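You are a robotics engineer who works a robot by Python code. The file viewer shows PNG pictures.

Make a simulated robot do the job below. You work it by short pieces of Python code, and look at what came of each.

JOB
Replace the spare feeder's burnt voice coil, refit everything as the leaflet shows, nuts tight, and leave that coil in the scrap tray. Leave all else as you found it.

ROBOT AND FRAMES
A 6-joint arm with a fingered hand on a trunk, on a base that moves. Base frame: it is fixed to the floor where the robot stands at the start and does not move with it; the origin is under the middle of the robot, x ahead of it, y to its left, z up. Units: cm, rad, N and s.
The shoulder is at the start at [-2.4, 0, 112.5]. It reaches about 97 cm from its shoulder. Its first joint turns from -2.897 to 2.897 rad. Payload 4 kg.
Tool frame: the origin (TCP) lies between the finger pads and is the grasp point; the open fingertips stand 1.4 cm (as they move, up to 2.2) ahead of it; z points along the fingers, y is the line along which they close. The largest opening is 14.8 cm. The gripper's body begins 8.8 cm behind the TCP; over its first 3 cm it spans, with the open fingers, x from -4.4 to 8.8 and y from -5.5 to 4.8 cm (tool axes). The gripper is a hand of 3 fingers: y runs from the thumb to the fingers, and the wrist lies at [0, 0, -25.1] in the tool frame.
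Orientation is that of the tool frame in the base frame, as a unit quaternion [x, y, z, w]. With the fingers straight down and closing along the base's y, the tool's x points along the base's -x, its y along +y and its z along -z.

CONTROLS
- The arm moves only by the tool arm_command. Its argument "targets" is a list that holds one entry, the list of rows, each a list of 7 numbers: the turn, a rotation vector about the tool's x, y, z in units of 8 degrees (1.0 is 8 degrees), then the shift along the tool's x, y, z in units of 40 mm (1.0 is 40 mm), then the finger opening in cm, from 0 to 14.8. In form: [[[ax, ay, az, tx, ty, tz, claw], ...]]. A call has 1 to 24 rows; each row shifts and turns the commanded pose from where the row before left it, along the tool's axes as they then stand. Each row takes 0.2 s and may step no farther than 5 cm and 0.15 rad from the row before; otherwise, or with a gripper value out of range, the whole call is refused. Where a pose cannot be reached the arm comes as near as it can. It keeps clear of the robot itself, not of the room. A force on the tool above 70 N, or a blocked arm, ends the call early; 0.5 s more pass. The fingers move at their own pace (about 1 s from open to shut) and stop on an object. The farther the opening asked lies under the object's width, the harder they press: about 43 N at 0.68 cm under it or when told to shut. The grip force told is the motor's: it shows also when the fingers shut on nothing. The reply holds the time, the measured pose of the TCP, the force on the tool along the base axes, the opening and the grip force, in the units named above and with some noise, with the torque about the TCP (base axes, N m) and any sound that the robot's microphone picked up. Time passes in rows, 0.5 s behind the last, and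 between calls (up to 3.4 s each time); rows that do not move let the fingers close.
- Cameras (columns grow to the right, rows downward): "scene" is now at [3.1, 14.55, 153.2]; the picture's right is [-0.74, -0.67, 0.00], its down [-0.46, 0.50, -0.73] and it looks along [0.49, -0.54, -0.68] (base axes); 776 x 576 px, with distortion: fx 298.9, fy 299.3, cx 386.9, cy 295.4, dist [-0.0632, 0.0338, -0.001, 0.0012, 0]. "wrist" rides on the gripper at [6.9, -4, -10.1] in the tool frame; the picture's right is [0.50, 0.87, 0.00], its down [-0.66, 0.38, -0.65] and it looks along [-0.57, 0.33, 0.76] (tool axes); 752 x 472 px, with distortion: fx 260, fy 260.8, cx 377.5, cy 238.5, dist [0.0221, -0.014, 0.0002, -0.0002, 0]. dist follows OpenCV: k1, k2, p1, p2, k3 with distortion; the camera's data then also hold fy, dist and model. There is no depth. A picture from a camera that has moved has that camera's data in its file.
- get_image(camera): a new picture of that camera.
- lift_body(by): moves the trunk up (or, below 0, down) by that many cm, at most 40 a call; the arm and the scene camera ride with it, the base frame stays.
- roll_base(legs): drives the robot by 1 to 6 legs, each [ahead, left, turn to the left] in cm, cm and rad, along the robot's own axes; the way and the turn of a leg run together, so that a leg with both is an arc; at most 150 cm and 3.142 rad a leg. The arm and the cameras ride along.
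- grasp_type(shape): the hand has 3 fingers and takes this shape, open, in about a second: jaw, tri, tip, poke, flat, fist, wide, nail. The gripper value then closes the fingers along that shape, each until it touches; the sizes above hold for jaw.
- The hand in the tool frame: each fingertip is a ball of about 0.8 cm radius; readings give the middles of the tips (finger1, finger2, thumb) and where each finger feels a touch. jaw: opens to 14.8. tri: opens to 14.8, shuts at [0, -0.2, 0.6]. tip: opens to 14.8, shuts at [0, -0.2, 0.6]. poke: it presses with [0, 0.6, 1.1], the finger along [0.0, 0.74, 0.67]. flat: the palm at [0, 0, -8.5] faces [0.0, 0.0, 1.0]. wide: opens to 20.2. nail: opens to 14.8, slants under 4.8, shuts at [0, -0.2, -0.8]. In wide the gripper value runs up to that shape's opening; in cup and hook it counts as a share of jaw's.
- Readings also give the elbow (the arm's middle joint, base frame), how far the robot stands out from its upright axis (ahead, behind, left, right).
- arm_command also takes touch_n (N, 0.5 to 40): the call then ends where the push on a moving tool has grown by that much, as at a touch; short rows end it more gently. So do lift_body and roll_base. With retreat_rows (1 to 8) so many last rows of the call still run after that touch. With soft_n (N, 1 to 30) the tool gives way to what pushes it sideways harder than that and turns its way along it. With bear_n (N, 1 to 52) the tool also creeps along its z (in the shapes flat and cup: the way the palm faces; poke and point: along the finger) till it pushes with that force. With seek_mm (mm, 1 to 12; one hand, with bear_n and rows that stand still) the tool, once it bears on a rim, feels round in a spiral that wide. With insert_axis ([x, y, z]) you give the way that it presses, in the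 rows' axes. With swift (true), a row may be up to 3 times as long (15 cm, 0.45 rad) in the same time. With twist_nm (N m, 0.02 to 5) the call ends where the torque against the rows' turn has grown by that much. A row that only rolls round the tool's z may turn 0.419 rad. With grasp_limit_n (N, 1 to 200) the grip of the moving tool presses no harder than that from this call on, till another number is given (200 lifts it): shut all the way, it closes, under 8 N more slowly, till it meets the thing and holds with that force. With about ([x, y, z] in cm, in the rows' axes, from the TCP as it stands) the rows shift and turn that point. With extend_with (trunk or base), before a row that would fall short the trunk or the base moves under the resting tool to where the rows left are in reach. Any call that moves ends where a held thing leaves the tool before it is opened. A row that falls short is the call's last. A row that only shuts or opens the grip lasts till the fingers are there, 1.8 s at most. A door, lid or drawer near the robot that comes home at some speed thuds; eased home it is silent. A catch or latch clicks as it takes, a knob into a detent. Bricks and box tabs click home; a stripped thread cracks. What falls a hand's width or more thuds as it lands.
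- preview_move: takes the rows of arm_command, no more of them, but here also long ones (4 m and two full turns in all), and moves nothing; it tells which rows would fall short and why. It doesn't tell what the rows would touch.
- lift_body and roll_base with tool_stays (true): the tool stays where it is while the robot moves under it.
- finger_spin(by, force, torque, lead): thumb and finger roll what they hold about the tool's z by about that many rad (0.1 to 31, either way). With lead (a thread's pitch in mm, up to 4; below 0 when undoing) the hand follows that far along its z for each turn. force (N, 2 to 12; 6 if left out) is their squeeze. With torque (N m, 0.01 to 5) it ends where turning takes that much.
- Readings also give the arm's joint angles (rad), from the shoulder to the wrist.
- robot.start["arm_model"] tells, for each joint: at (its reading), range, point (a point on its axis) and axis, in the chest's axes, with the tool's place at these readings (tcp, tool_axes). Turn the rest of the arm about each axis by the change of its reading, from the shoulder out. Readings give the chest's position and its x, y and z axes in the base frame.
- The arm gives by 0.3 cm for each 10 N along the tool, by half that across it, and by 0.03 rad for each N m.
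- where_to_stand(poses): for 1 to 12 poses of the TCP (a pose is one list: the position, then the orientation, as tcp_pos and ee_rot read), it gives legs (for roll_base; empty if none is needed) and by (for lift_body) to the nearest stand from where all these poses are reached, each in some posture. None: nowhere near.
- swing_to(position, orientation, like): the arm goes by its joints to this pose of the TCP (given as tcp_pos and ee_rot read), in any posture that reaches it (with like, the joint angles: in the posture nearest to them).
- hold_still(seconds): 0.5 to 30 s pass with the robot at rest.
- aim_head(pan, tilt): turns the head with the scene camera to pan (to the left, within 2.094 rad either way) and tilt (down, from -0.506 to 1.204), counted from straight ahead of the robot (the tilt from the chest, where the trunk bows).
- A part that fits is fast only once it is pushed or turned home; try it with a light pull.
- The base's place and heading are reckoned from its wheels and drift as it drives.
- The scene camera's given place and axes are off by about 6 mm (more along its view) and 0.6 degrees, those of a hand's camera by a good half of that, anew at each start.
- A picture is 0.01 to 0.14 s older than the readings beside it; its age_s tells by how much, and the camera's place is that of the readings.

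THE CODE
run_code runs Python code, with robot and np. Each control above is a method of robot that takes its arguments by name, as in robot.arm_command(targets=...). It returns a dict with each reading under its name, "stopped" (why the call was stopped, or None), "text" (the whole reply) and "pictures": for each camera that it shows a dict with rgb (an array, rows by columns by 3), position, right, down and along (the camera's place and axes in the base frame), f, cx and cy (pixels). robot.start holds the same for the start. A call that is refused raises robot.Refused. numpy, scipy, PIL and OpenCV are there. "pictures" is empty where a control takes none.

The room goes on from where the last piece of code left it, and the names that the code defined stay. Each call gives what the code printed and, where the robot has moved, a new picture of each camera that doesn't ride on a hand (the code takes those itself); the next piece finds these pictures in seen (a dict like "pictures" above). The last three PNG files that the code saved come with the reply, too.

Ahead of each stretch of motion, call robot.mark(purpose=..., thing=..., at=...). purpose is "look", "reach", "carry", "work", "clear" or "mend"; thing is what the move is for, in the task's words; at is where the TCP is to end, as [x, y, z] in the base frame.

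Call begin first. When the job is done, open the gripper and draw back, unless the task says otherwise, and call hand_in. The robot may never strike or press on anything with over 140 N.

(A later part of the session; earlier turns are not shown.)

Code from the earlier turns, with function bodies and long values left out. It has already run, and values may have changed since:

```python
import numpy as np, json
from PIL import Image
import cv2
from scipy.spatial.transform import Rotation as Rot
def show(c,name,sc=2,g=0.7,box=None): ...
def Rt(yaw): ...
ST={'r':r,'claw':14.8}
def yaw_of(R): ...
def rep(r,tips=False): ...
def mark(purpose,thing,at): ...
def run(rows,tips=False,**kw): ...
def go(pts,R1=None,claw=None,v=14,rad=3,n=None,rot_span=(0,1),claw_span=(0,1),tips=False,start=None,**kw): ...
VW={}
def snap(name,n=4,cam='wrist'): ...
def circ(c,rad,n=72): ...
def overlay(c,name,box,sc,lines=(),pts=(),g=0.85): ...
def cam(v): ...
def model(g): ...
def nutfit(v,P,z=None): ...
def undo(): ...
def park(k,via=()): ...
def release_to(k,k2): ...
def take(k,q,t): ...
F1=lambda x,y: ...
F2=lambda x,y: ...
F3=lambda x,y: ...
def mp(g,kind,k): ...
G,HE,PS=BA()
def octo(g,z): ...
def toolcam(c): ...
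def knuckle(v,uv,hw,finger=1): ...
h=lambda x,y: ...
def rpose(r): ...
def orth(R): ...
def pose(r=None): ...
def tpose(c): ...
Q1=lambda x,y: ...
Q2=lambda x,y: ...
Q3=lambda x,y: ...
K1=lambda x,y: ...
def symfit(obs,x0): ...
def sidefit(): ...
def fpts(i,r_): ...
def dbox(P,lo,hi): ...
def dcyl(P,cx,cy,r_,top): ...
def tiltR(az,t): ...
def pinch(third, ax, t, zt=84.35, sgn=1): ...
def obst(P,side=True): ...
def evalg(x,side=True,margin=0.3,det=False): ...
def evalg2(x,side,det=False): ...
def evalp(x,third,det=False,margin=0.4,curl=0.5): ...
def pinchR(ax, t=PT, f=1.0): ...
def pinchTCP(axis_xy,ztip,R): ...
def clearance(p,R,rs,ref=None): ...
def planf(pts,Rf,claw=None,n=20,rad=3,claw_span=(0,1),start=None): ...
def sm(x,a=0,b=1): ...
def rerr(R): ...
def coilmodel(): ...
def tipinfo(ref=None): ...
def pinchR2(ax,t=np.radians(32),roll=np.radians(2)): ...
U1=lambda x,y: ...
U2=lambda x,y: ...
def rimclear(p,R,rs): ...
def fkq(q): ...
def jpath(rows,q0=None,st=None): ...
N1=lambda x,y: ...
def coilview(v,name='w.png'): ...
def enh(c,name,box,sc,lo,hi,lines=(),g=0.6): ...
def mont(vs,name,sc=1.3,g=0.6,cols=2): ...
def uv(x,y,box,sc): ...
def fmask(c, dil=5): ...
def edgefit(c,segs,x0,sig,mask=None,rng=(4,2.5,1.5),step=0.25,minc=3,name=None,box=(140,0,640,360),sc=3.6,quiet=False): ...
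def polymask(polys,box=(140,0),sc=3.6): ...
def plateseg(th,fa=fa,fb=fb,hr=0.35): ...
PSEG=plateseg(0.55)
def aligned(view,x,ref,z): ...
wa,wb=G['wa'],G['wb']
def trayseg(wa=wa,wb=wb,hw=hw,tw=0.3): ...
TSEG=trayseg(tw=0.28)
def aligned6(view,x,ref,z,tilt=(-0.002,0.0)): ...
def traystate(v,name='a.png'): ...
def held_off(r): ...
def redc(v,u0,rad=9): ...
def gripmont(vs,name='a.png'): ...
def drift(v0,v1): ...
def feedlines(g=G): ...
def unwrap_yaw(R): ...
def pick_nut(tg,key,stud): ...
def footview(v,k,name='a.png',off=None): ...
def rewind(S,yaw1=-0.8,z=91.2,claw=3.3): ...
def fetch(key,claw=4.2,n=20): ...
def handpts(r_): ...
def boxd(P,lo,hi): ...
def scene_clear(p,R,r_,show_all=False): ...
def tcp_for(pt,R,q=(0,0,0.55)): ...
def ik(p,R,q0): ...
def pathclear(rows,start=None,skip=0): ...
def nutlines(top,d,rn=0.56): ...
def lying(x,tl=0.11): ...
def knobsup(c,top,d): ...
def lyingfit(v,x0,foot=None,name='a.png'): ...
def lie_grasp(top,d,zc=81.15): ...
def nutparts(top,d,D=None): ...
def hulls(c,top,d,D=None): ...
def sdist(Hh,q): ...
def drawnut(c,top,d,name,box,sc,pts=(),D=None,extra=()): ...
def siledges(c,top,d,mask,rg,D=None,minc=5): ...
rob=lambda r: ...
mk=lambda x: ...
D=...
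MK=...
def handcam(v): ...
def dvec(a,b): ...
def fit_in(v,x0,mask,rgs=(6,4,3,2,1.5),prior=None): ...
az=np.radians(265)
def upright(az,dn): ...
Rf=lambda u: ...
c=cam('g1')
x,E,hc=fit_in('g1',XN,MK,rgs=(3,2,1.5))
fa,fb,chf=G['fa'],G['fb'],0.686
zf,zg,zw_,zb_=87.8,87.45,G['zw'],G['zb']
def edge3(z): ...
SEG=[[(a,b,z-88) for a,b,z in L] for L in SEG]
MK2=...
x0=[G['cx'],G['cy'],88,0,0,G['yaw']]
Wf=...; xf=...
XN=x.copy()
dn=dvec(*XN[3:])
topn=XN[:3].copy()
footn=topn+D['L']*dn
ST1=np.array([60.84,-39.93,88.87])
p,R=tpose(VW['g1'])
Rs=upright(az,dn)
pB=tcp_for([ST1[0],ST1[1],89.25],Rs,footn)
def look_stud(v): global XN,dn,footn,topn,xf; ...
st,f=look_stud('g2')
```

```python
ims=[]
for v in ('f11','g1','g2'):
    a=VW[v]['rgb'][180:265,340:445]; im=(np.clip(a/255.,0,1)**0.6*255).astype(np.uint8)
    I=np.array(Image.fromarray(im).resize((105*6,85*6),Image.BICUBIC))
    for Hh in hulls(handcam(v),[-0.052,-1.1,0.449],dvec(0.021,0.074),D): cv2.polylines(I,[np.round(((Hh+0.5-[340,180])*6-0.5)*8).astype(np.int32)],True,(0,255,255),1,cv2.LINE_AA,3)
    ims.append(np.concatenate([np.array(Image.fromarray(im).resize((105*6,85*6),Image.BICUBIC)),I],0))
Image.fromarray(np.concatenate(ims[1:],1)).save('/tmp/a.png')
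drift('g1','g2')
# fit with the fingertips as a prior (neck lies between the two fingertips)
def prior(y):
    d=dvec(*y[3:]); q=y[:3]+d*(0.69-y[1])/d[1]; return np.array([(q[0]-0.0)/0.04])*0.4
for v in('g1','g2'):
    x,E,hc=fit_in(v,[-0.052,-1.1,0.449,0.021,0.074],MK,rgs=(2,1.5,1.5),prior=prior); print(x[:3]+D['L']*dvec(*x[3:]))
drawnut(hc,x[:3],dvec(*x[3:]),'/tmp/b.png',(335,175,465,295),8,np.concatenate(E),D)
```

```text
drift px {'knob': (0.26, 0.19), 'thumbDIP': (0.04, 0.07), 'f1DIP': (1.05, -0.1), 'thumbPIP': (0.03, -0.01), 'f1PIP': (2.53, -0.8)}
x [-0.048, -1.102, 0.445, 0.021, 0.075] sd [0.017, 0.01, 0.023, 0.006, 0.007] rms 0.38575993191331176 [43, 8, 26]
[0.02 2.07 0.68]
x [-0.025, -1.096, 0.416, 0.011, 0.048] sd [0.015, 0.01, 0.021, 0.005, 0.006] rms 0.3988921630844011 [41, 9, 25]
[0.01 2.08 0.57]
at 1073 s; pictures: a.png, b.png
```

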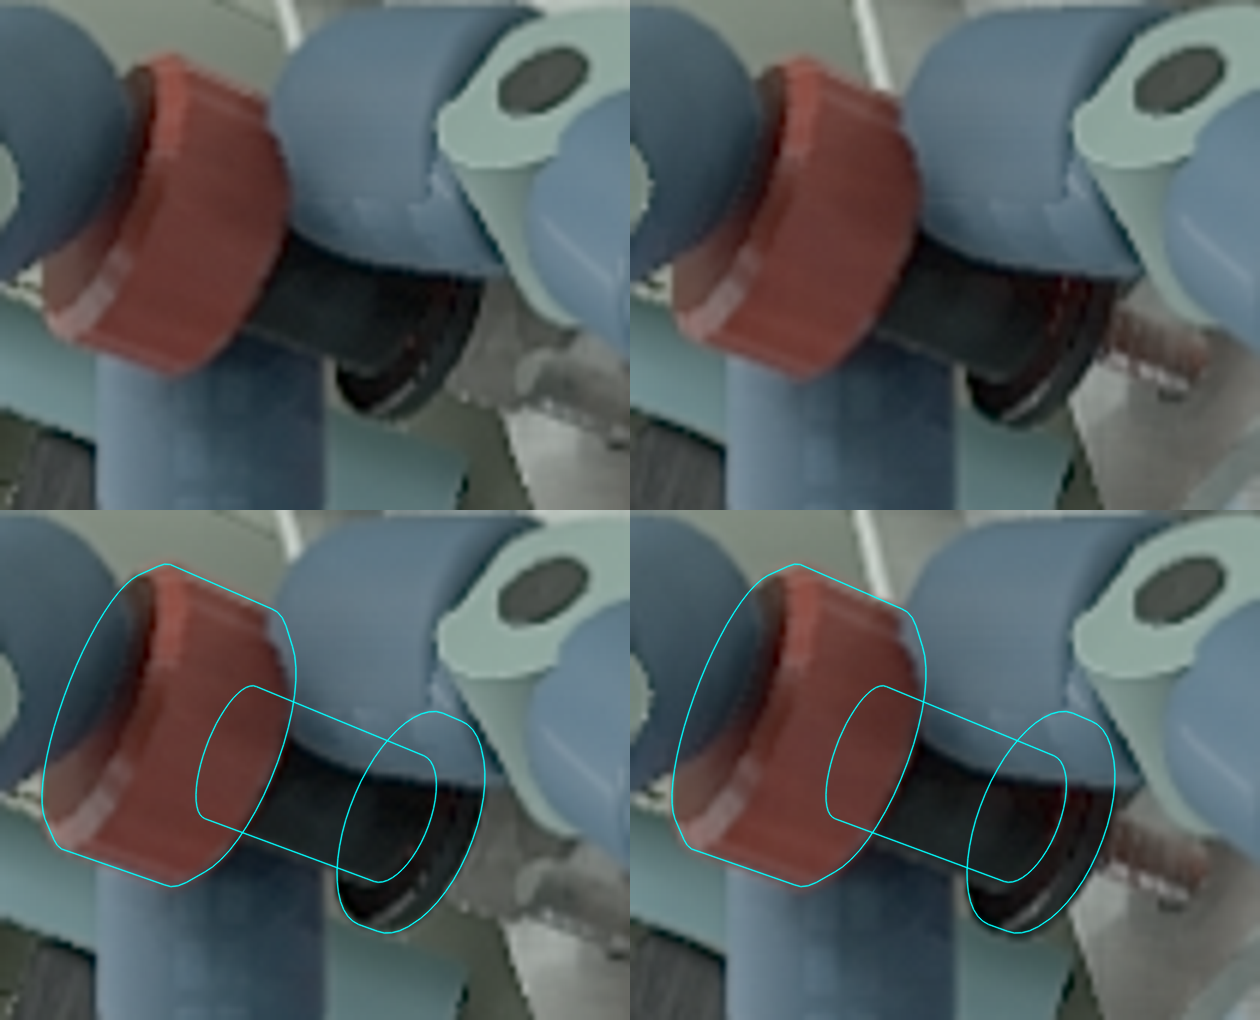

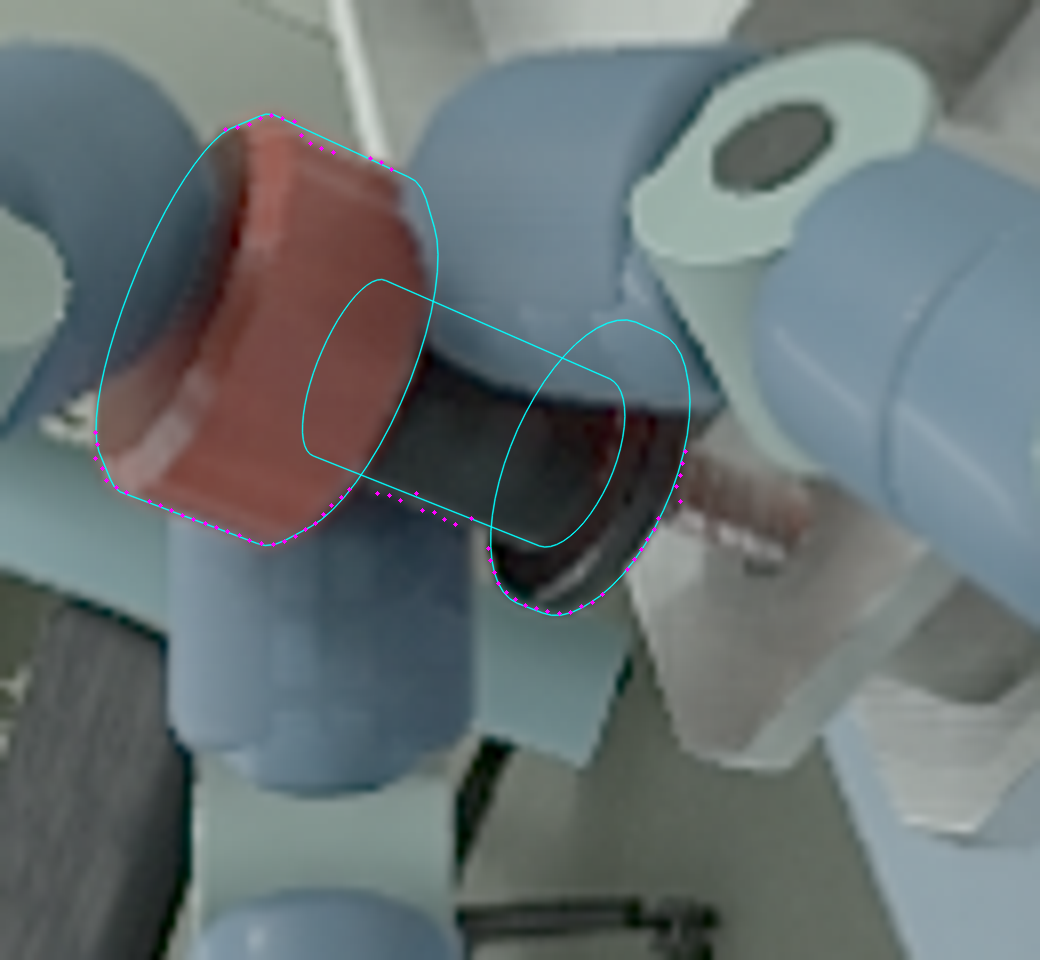

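```python
p,R=pose(); pC=p+[0.0,0.16,-0.80]; print(scene_clear(pC,R,1.45))
mark('mend','fallen red thumb nut',pC)
r=go([p+[0,0.16,-0.17],pC],R,n=6,rad=0.1,tips=True,touch_n=2)
st,f=look_stud('g3')
```

```text
{'plates': 0.21, 'wall': 0.47, 'room': 12.01}
t=1075.2 p [ 60.79 -40.36  90.53] yaw 3.051 tilt [0.089, 0.994] F [0.5  0.12 0.4 ] M [-0.    0.01 -0.01] gap 1.53 gf 6.1 | stop: None
     fingertips: [[1.23, 0.67, 0.66], [-1.3, 0.54, 0.53], [0.0, -1.35, 0.52]]
     touch: [[0.76, 0.39, 0.5], [-0.89, 0.25, 0.45], [-0.06, -1.11, 0.49]]
     joints allow a turn about the tool's z of: [2.618, -3.142]
x [-0.068, -1.106, 0.328, 0.028, 0.112] sd [0.016, 0.011, 0.024, 0.005, 0.006] rms 0.3979914186253219 [43, 8, 27]
stud [ 60.82 -39.86  88.89] foot [ 60.81 -39.84  88.44] off [-0.    0.03 -0.45] axis [ 0.01  0.04 -1.  ]
at 1075 s; pictures: scene, a.png, b.png
```

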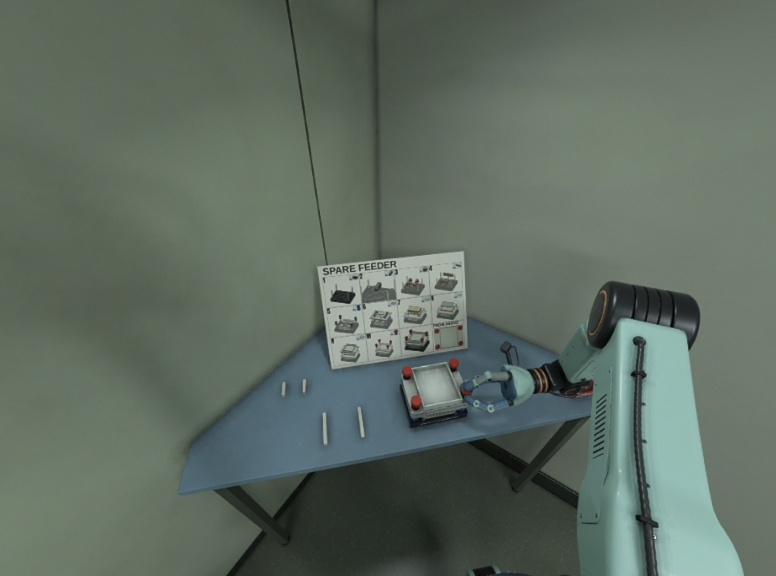

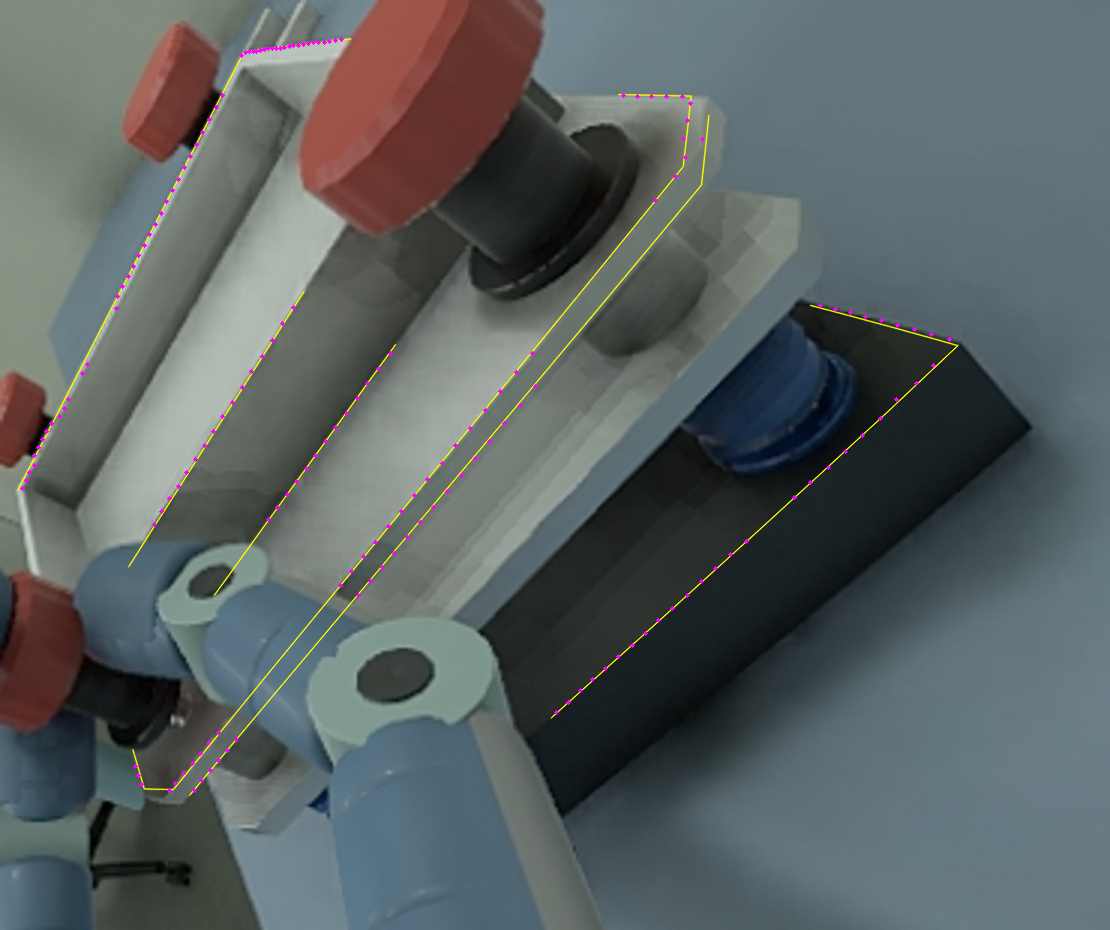

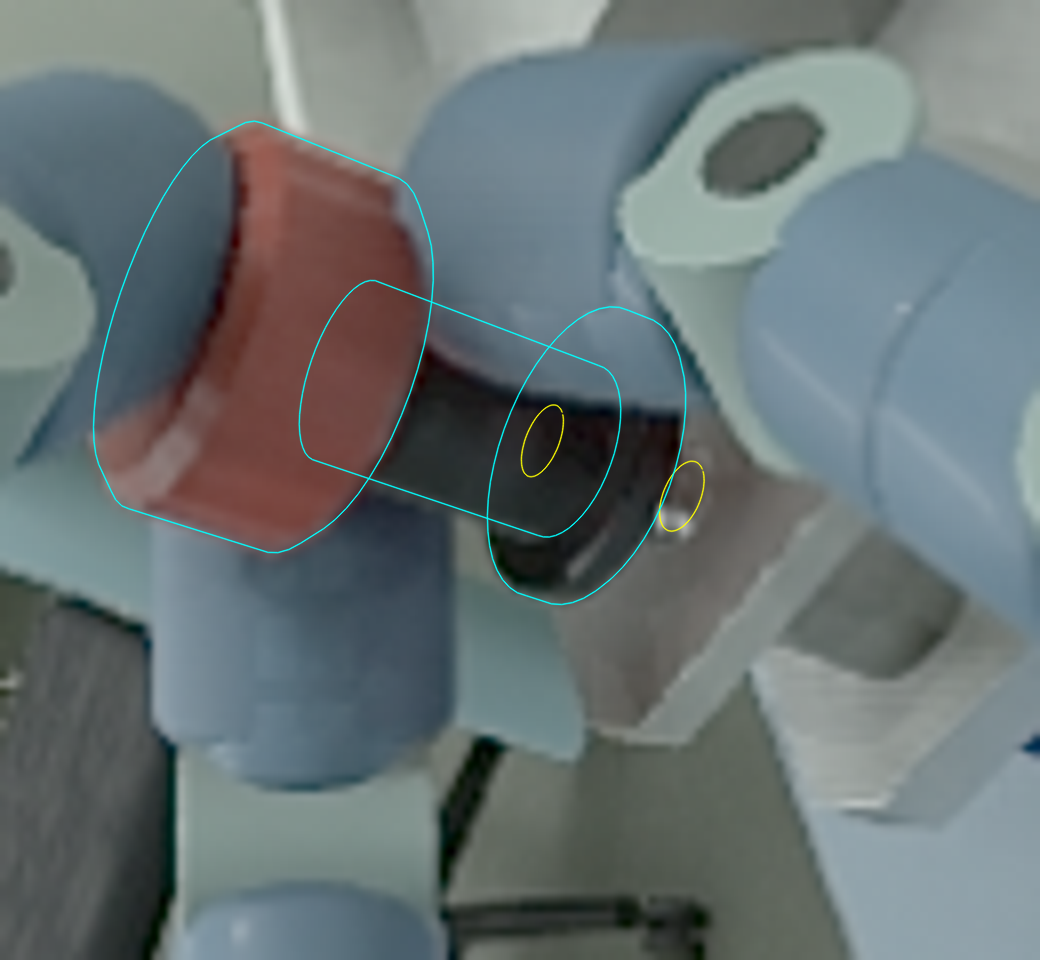

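```python
p,R=pose(); print(scene_clear(p+[0,0,0.1],R,2.3))
mark('clear','fallen red thumb nut',p+[0,0,0.1])
ST['claw']=1.55
r=go([p+[0,0,0.1]],R,3.0,n=4,tips=True)
snap('g4',6); c=cam('g4')
show(c,'/tmp/a.png',sc=7,g=0.6,box=(320,170,470,300))
top=np.array([60.82,-39.87,91.27])
drawnut(c,top,[0,0,-1],'/tmp/b.png',(320,170,470,300),7,(),D)
```

```text
{'plates': 0.05, 'wall': 0.63, 'room': 12.02}
t=1076.6 p [ 60.84 -40.27  90.6 ] yaw 3.050 tilt [0.09, 0.994] F [-0.43  0.46  0.4 ] M [-0.03  0.01 -0.02] gap 2.95 gf 0.0 | stop: None
     fingertips: [[1.96, 1.09, 0.59], [-1.94, 1.08, 0.48], [0.0, -2.3, 0.52]]
     joints allow a turn about the tool's z of: [2.618, -3.142]
at 1077 s; pictures: scene, a.png, b.png
```

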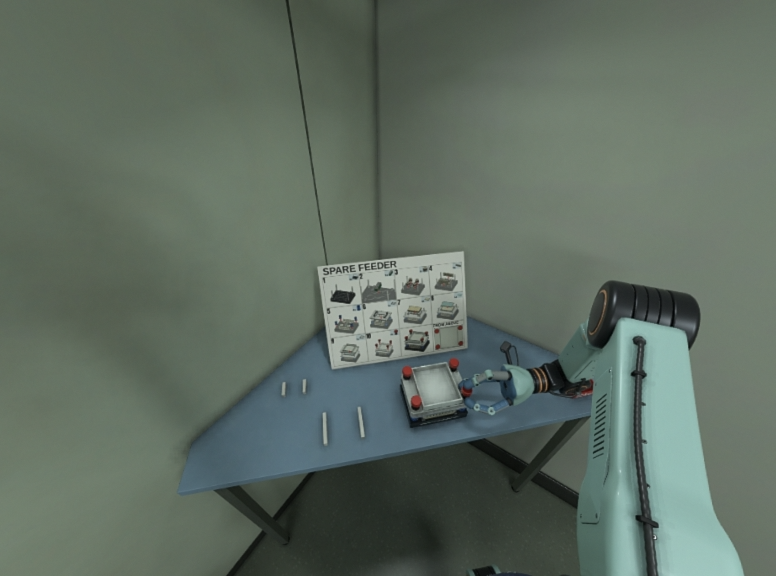

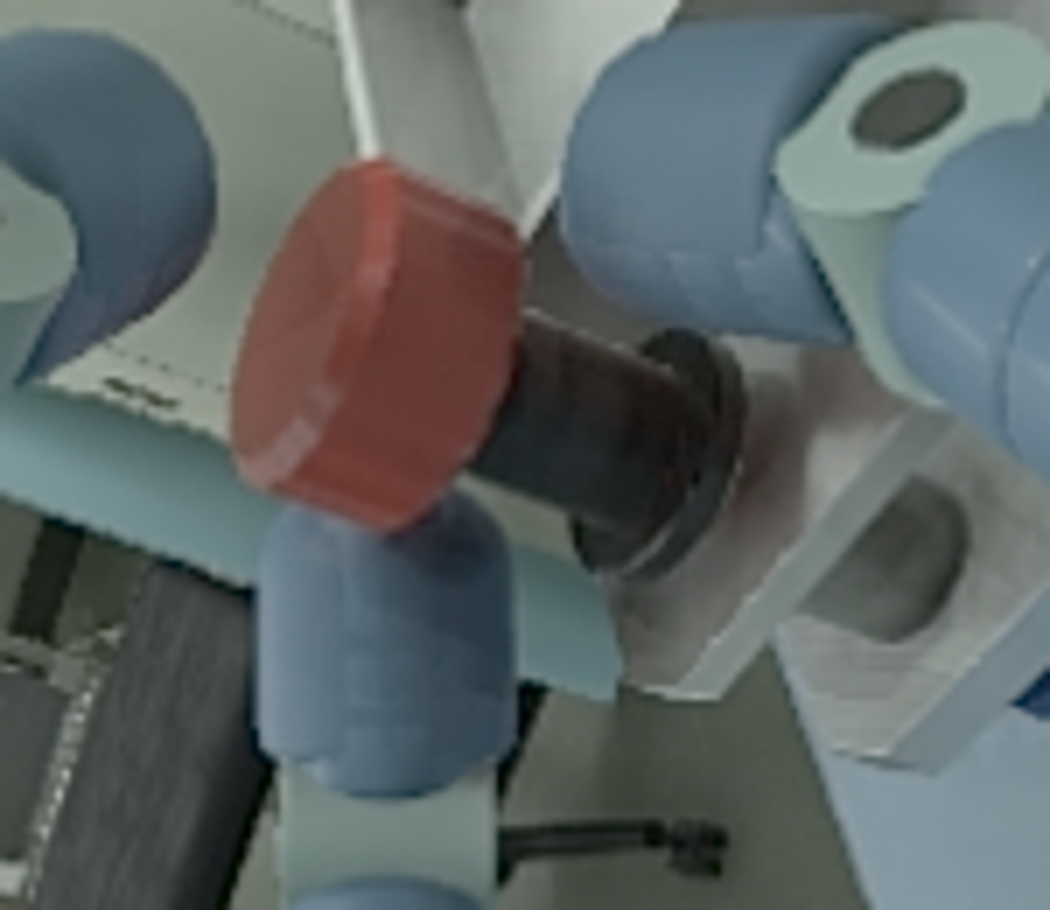

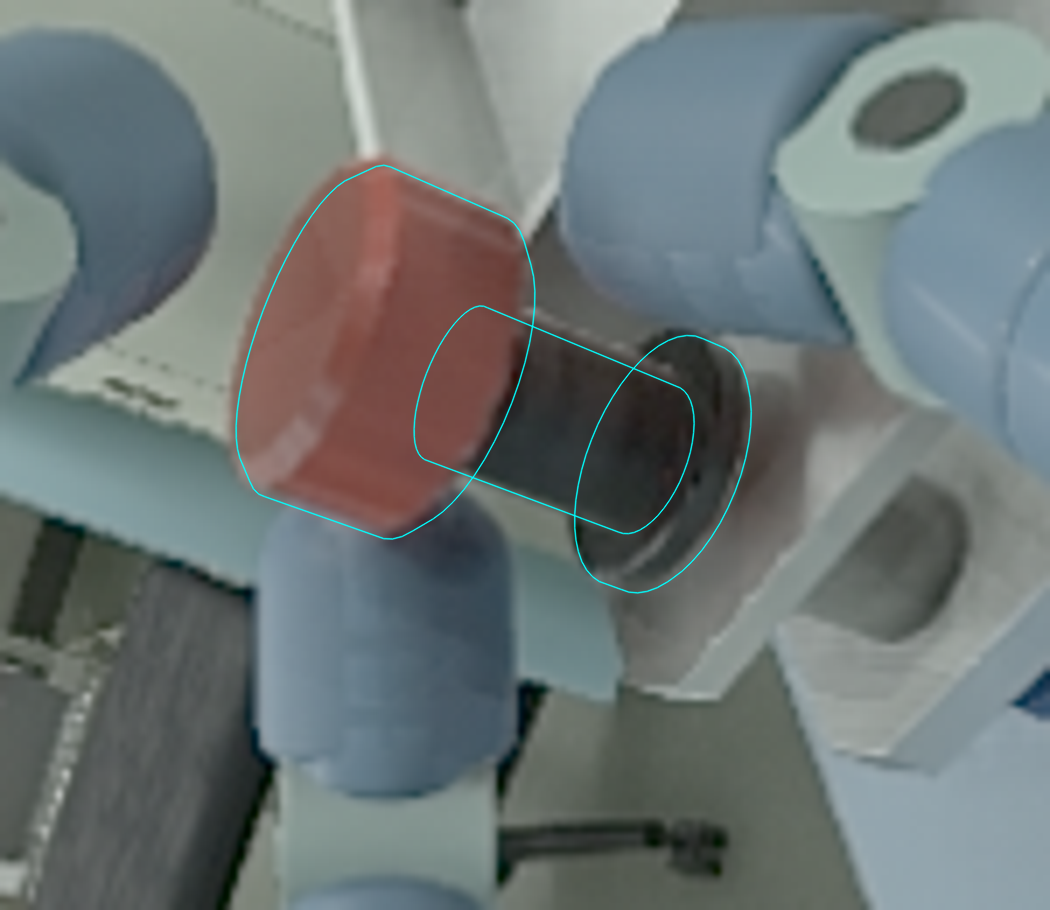

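```python
S=np.array([60.85,-39.87])
def nutclear(rows,start=None,top=91.3):
    p,R=start or pose(); out=[]
    for i,r_ in enumerate(rows):
        m=9
        for _ in range(2):
            p=p+R@np.array(r_[3:6])*2; R=R@Rot.from_rotvec(np.array(r_[:3])*np.radians(4)).as_matrix()
            Hh=handpts((r_[6]+1.6)/2); P=Hh[:,:3]@R.T+p; rr=np.hypot(P[:,0]-S[0],P[:,1]-S[1])
            for r0,z0,z1 in((1.24,top-1.23,top),(0.6,top-3.18,top),(1.0,top-3.18,top-2.94)):
                q=np.c_[rr-r0,np.abs(P[:,2]-(z0+z1)/2)-(z1-z0)/2]; m=min(m,(np.linalg.norm(np.maximum(q,0),axis=1)+np.minimum(q.max(1),0)-Hh[:,3]).min())
        out.append(round(float(m),2))
    return out
p0,Ra=pose(); b0=np.arccos(-Ra[2,2]); a0=np.arctan2(-Ra[1,2],-Ra[0,2]); y0=yaw_of(tiltR(a0,b0).T@Ra); y0=y0-2*np.pi if y0>0 else y0
print(np.degrees([b0,a0,y0]))
Y1=-0.8
Rf=lambda u:tiltR(a0,b0*(1-sm(np.clip((u-0.2)/0.62,0,1))))@Rt(y0+(Y1-y0)*sm(np.clip((u-0.30)/0.58,0,1)))
pE=np.array([S[0],S[1],93.2])
rows=planf([p0-2.3*Ra[:,2]+[0,0,0.1],[60.7,-42.8,95.5],[S[0],S[1],95.6],pE],Rf,3.5,n=24,rad=1.6,claw_span=(0.15,0.6))
A=np.array(rows); print(np.round(np.linalg.norm(A[:,:3],axis=1)*np.radians(8),3), np.round(np.linalg.norm(A[:,3:6],axis=1)*4,2))
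print(pathclear(rows,skip=3)); print(nutclear(rows)); print(np.round(jpath(rows)[::3],2))
```

```text
[  85.99  -95.15 -186.2 ]
[0.   0.   0.   0.   0.   0.03 0.06 0.1  0.16 0.2  0.26 0.27 0.27 0.27
 0.27 0.27 0.26 0.24 0.18 0.11 0.04 0.   0.   0.  ] [0.05 0.15 0.25 0.35 0.44 0.54 0.59 0.59 0.59 0.59 0.59 0.59 0.59 0.58
 0.59 0.59 0.59 0.58 0.54 0.44 0.35 0.25 0.15 0.05]
{'plates': (0.34, 3), 'wall': (1.1, 3), 'scrap': (4.49, 4), 'BR': (3.52, 3)}
[0.17, 0.16, 0.15, 0.17, 0.25, 0.41, 0.69, 0.98, 1.2, 1.39, 1.64, 2.0, 2.41, 2.72, 2.85, 2.85, 2.69, 2.31, 1.86, 1.46, 1.16, 0.95, 0.83, 0.8]
[[ 0.66  1.06  0.    1.64  1.02  1.75  0.26]
 [ 0.68  1.07  0.    1.63  1.01  1.76  0.26]
 [ 0.7   1.01  0.    1.64  0.98  1.71  0.29]
 [ 0.67  0.75  0.    1.8   0.89  1.41  0.12]
 [ 0.57  0.49  0.    1.94  0.73  1.08 -0.36]
 [ 0.35  0.31  0.    2.06  0.41  0.76 -0.64]
 [ 0.18  0.28  0.    2.1   0.05  0.63 -0.85]
 [ 0.17  0.31  0.    2.11  0.04  0.6  -0.98]]
at 1077 s; pictures: none, as the robot has not moved
```

```python
rows=planf([p0-2.8*Ra[:,2]+[0,0,0.1],[60.7,-43.2,96.2],[S[0],S[1],96.2],pE],Rf,3.5,n=24,rad=1.8,claw_span=(0.15,0.6))
print(pathclear(rows,skip=3)); print(nutclear(rows))
mark('reach','front right thumb nut',[S[0],S[1],91.38])
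r=run(rows,swift=True,tips=True)
snap('g5',6); c=cam('g5')
drawnut(c,[S[0],S[1],91.28],[0,0,-1],'/tmp/b.png',(280,120,480,290),5,(),D)
overlay(c,'/tmp/a.png',(0,0,752,472),1.5,feedlines(),g=0.7)
```

```text
{'plates': (0.4, 3), 'wall': (1.2, 3), 'scrap': (4.38, 4), 'BR': (3.58, 3)}
[0.17, 0.16, 0.16, 0.2, 0.32, 0.57, 0.96, 1.32, 1.57, 1.78, 2.1, 2.54, 3.02, 3.34, 3.44, 3.35, 3.09, 2.59, 2.03, 1.56, 1.19, 0.95, 0.8, 0.76]
t=1081.7 p [ 60.8 -39.9  93.2] yaw -0.797 tilt [-0.005, -0.001] F [ 0.03 -0.31  0.3 ] M [-0.01 -0.02  0.  ] gap 3.51 gf 0.1 | stop: None
     fingertips: [[2.23, 1.31, 0.6], [-2.2, 1.3, 0.62], [0.01, -2.62, 0.53]]
     joints allow a turn about the tool's z of: [4.014, -1.92]
at 1082 s; pictures: scene, b.png, a.png
```

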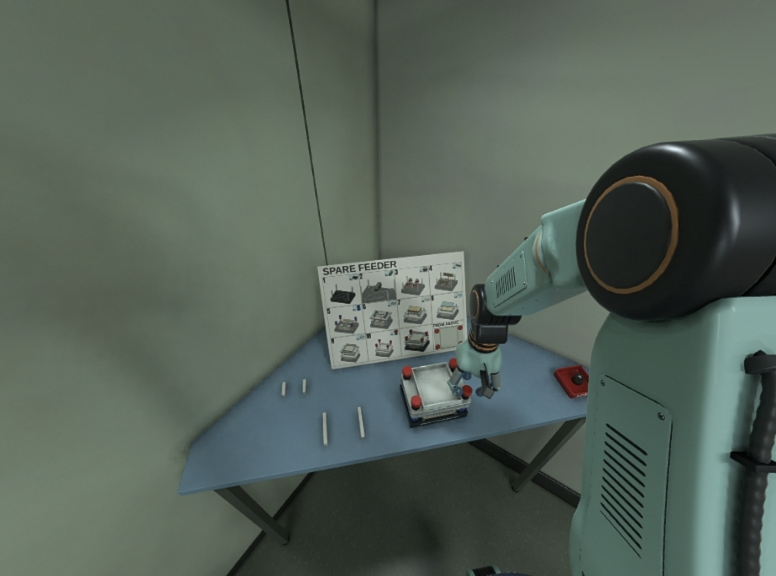

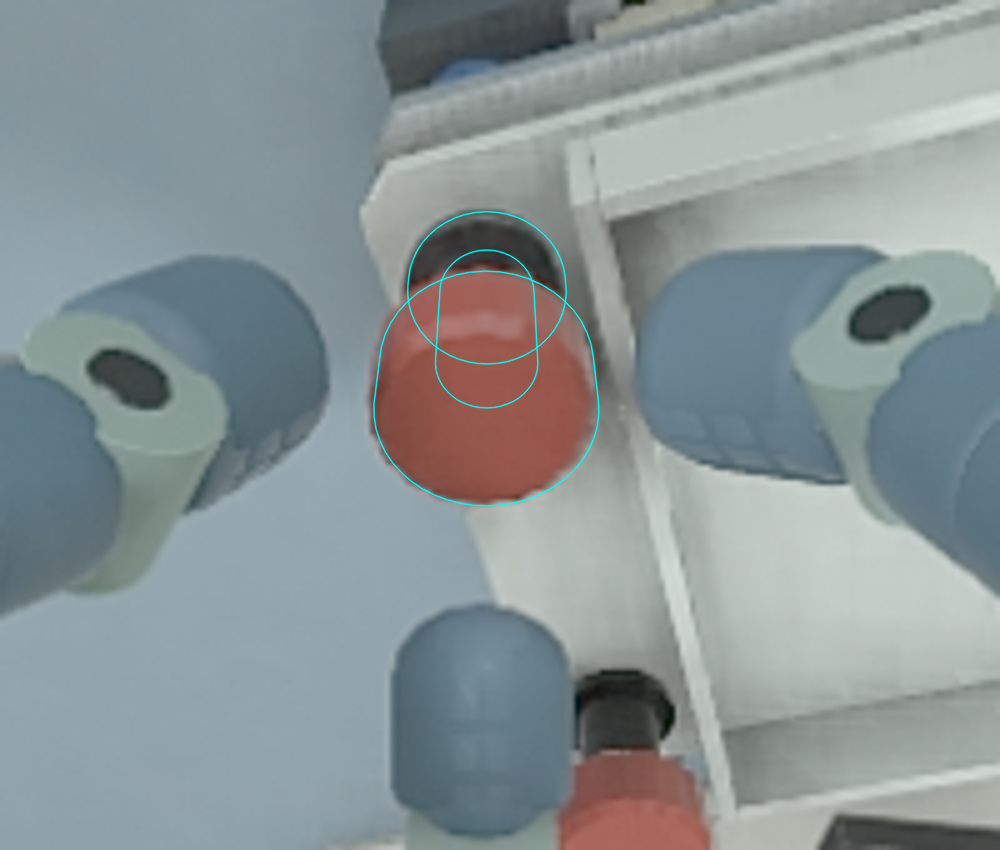

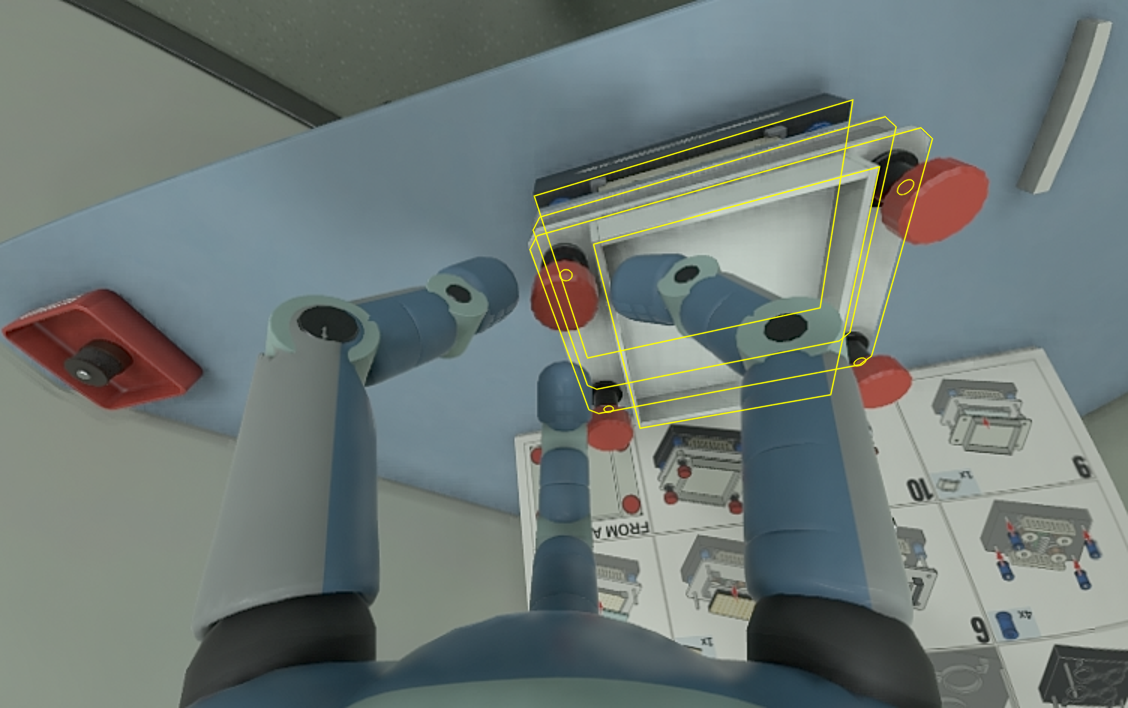

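```python
r=go([[60.84,-39.89,91.38]],Y1,3.2,n=5,grasp_limit_n=15)
print(pose()[0])
if abs(pose()[0][0]-60.84)<0.2 and abs(pose()[0][1]+39.89)<0.2 and not r['stopped']:
    mark('work','front right thumb nut',[S[0],S[1],91.1])
    r=robot.finger_spin(by=31,force=10,torque=0.25,lead=0.8); rep(r,True); ST['claw']=r['finger_gap']
    snap('g6',4); c=cam('g6'); print('yaw',unwrap_yaw(pose()[1]))
    drawnut(c,[S[0],S[1],91.0],[0,0,-1],'/tmp/b.png',(280,120,480,290),5,(),D)
```

```text
t=1083.1 p [ 60.87 -39.95  91.41] yaw -0.797 tilt [-0.004, -0.001] F [0.14 0.17 0.  ] M [0.01 0.   0.02] gap 3.29 gf 0.1 | stop: None
     joints allow a turn about the tool's z of: [4.014, -1.92]
[ 60.87 -39.95  91.41]
t=1144.1 p [ 60.84 -39.85  91.09] yaw 1.810 tilt [0.005, 0.004] F [-0.27  0.1   1.8 ] M [0.04 0.04 0.  ] gap 3.04 gf 0.1 | stop: None
     mean force: [-0.08, 0.26, 0.96]
     fingertips: [[1.89, 1.25, 0.55], [-1.95, 1.09, 0.56], [0.05, -2.28, 0.6]]
     fingers rolled: 19.373
     strokes: 7
yaw -4.473296459162882
at 1144 s; pictures: scene, b.png
```

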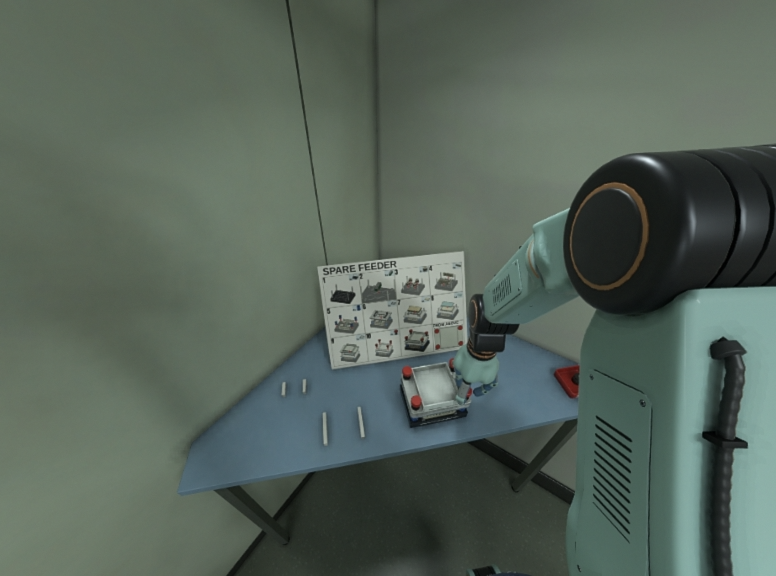

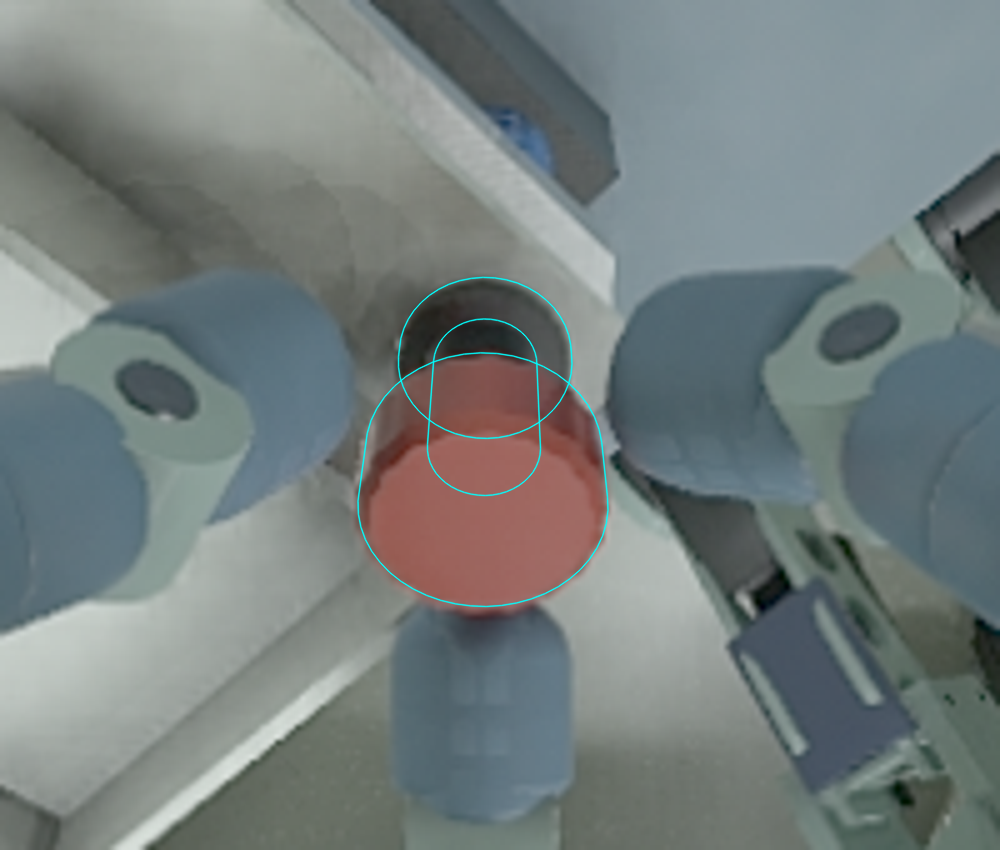

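```python
mark('work','front right thumb nut',[S[0],S[1],91.1])
r=rewind(S,yaw1=-1.1)
p=pose()[0]
if np.hypot(*(p[:2]-S))<0.25 and not r['stopped']:
    r=robot.finger_spin(by=14,force=10,torque=0.25,lead=0.8); rep(r,True); ST['claw']=r['finger_gap']
    snap('g7',6); c=cam('g7'); print('yaw',unwrap_yaw(pose()[1]))
    drawnut(c,[S[0],S[1],90.93],[0,0,-1],'/tmp/b.png',(280,120,480,290),5,(),D)
    overlay(c,'/tmp/a.png',(0,0,752,472),1.5,feedlines(),g=0.7)
```

```text
t=1147.0 p [ 60.88 -39.85  91.09] yaw -1.103 tilt [0.001, 0.001] F [-0.84  0.16  0.6 ] M [ 0.02 -0.02 -0.01] gap 3.25 gf 0.1 | stop: None
     joints allow a turn about the tool's z of: [3.665, -2.269]
t=1193.4 p [ 60.73 -39.78  90.91] yaw 2.554 tilt [-0.004, 0.007] F [-0.29 -0.57  0.3 ] M [-0.02  0.01 -0.02] gap 2.72 gf 0.0 | stop: the twist at the wrist rose to the torque asked for
     mean force: [0.37, -0.61, 0.95]
     fingertips: [[2.0, 1.05, 0.58], [-1.7, 1.13, 0.49], [0.0, -2.02, 0.61]]
     fingers rolled: 8.884
     strokes: 6
     stopped: the twist at the wrist rose to the torque asked for
yaw -3.728853401135743
at 1193 s; pictures: scene, b.png, a.png
```

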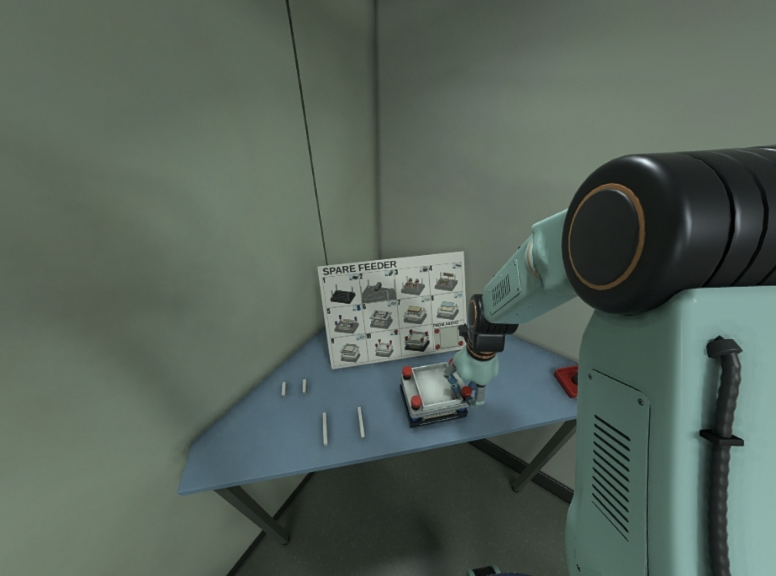

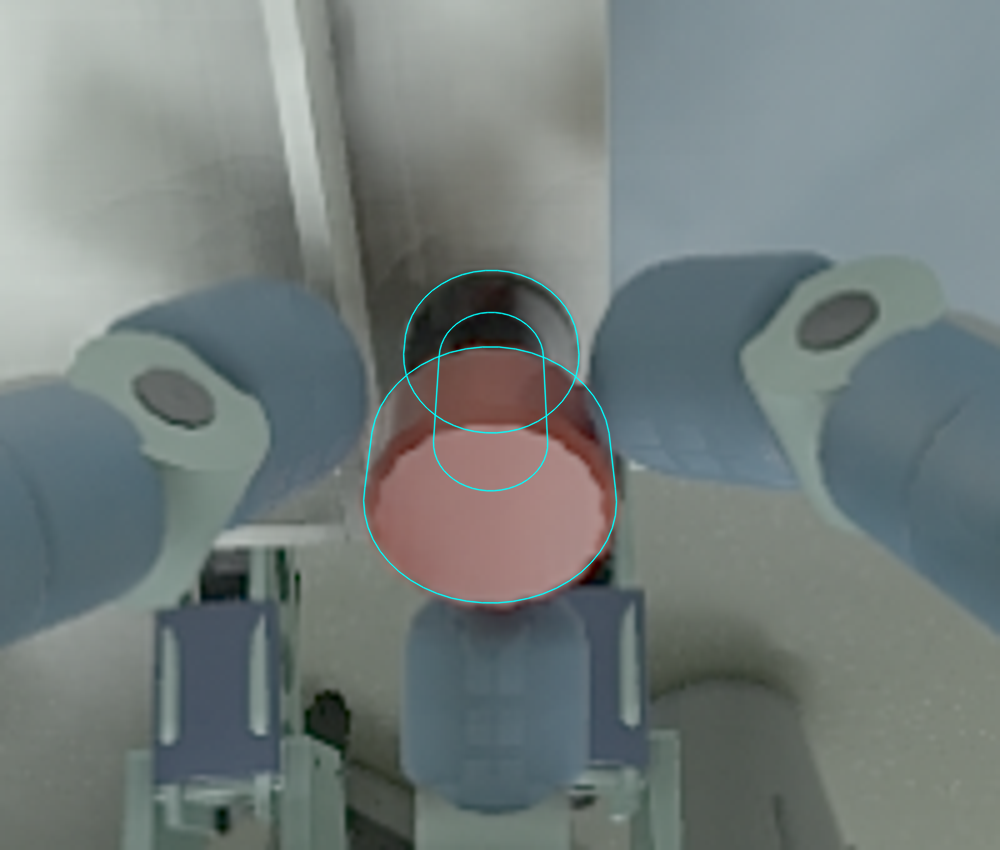

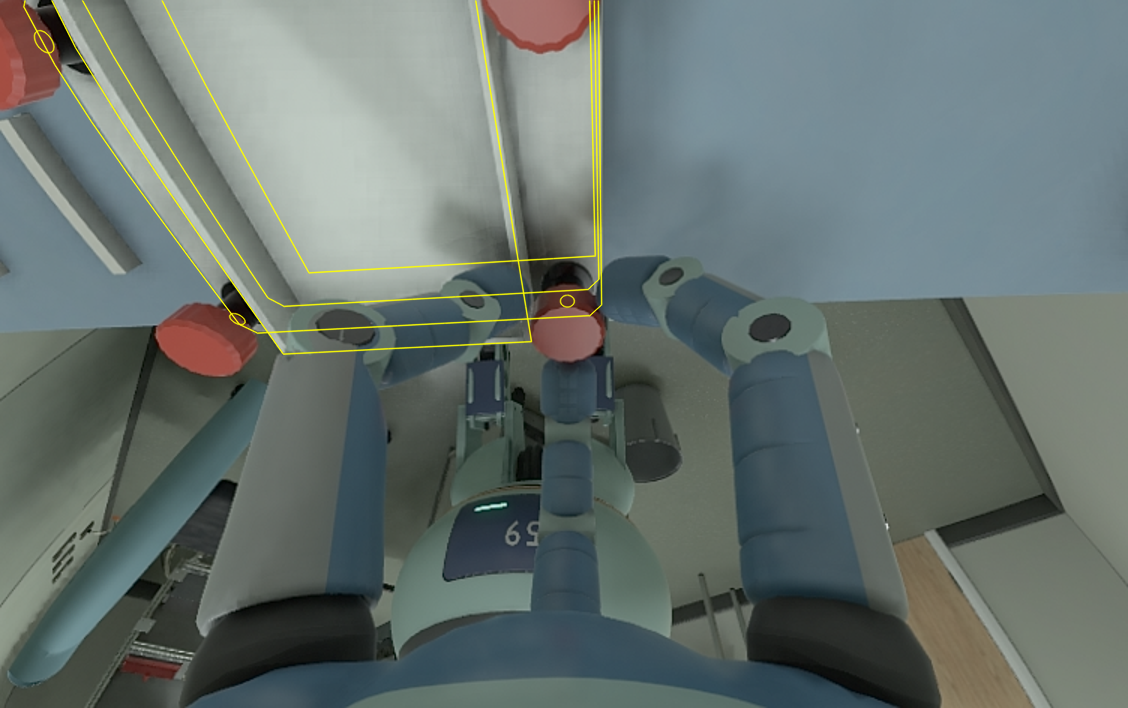

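```python
p0,Ra=pose(); y0=unwrap_yaw(Ra); pF=np.array([49.0,-40.0,103.0])
mark('clear','front right thumb nut',pF)
r=go([[60.8,-39.84,91.15]],None,3.6,n=2)
p0,Ra=pose()
Rf=lambda u:Rt(y0+(-0.6-y0)*sm(np.clip((u-0.25)/0.75,0,1)))
rows=planf([[p0[0],p0[1],98.0],pF],Rf,9,n=20,rad=3,claw_span=(0.15,1))
A=np.array(rows); print(np.round(np.linalg.norm(A[:,:3],axis=1)*np.radians(8),2))
print(pathclear(rows,skip=2),nutclear(rows,top=90.95)); print(np.round(jpath(rows)[::4],2)); pv=robot.preview_move(targets=[rows]); print(pv['text'])
if 'every row is in reach' in pv['text']:
    r=run(rows,swift=True,tips=True)
    snap('end',8); c=cam('end'); show(c,'/tmp/a.png',sc=1.6,g=0.7)
```

```text
t=1194.3 p [ 60.86 -39.83  91.18] yaw 2.555 tilt [-0.004, 0.007] F [ 0.   0.  -0.1] M [0.   0.02 0.05] gap 3.6 gf 0.0 | stop: None
     joints allow a turn about the tool's z of: [1.047, -4.887]
[0.   0.   0.   0.   0.   0.04 0.11 0.19 0.26 0.28 0.28 0.28 0.28 0.28
 0.28 0.28 0.26 0.19 0.11 0.04]
{'plates': (2.81, 2), 'wall': (1.04, 2), 'BR': (5.25, 2)} [0.52, 0.52, 0.59, 0.98, 1.81, 2.97, 4.17, 5.25, 6.09, 6.67, 7.18, 7.68, 8.27, 9.0, 9.0, 9.0, 9.0, 9.0, 9.0, 9.0]
[[ 0.18  0.35  0.    2.11  0.05  0.55  1.93]
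 [ 0.18  0.29  0.    2.1   0.05  0.63  1.94]
 [ 0.19  0.16  0.    2.13  0.04  0.73  1.35]
 [ 0.21  0.02  0.    2.25  0.04  0.74  0.21]
 [ 0.25 -0.11  0.    2.35  0.05  0.77 -0.92]]
every row is in reach
fingertips at the last pose, as now bent (base frame): [[27.8, -54.3, 102.4], [30.2, -58.1, 102.4], [25.6, -58.2, 102.4]]
t=1198.8 p [ 48.89 -40.04 102.97] yaw -0.603 tilt [0.002, 0.001] F [-0.13  0.05  0.1 ] M [ 0.02 -0.01  0.05] gap 8.81 gf 0.2 | stop: None
     fingertips: [[4.5, 2.59, 0.59], [-4.46, 2.57, 0.64], [-0.01, -5.22, 0.53]]
     joints allow a turn about the tool's z of: [4.189, -1.745]
at 1199 s; pictures: scene, a.png
```

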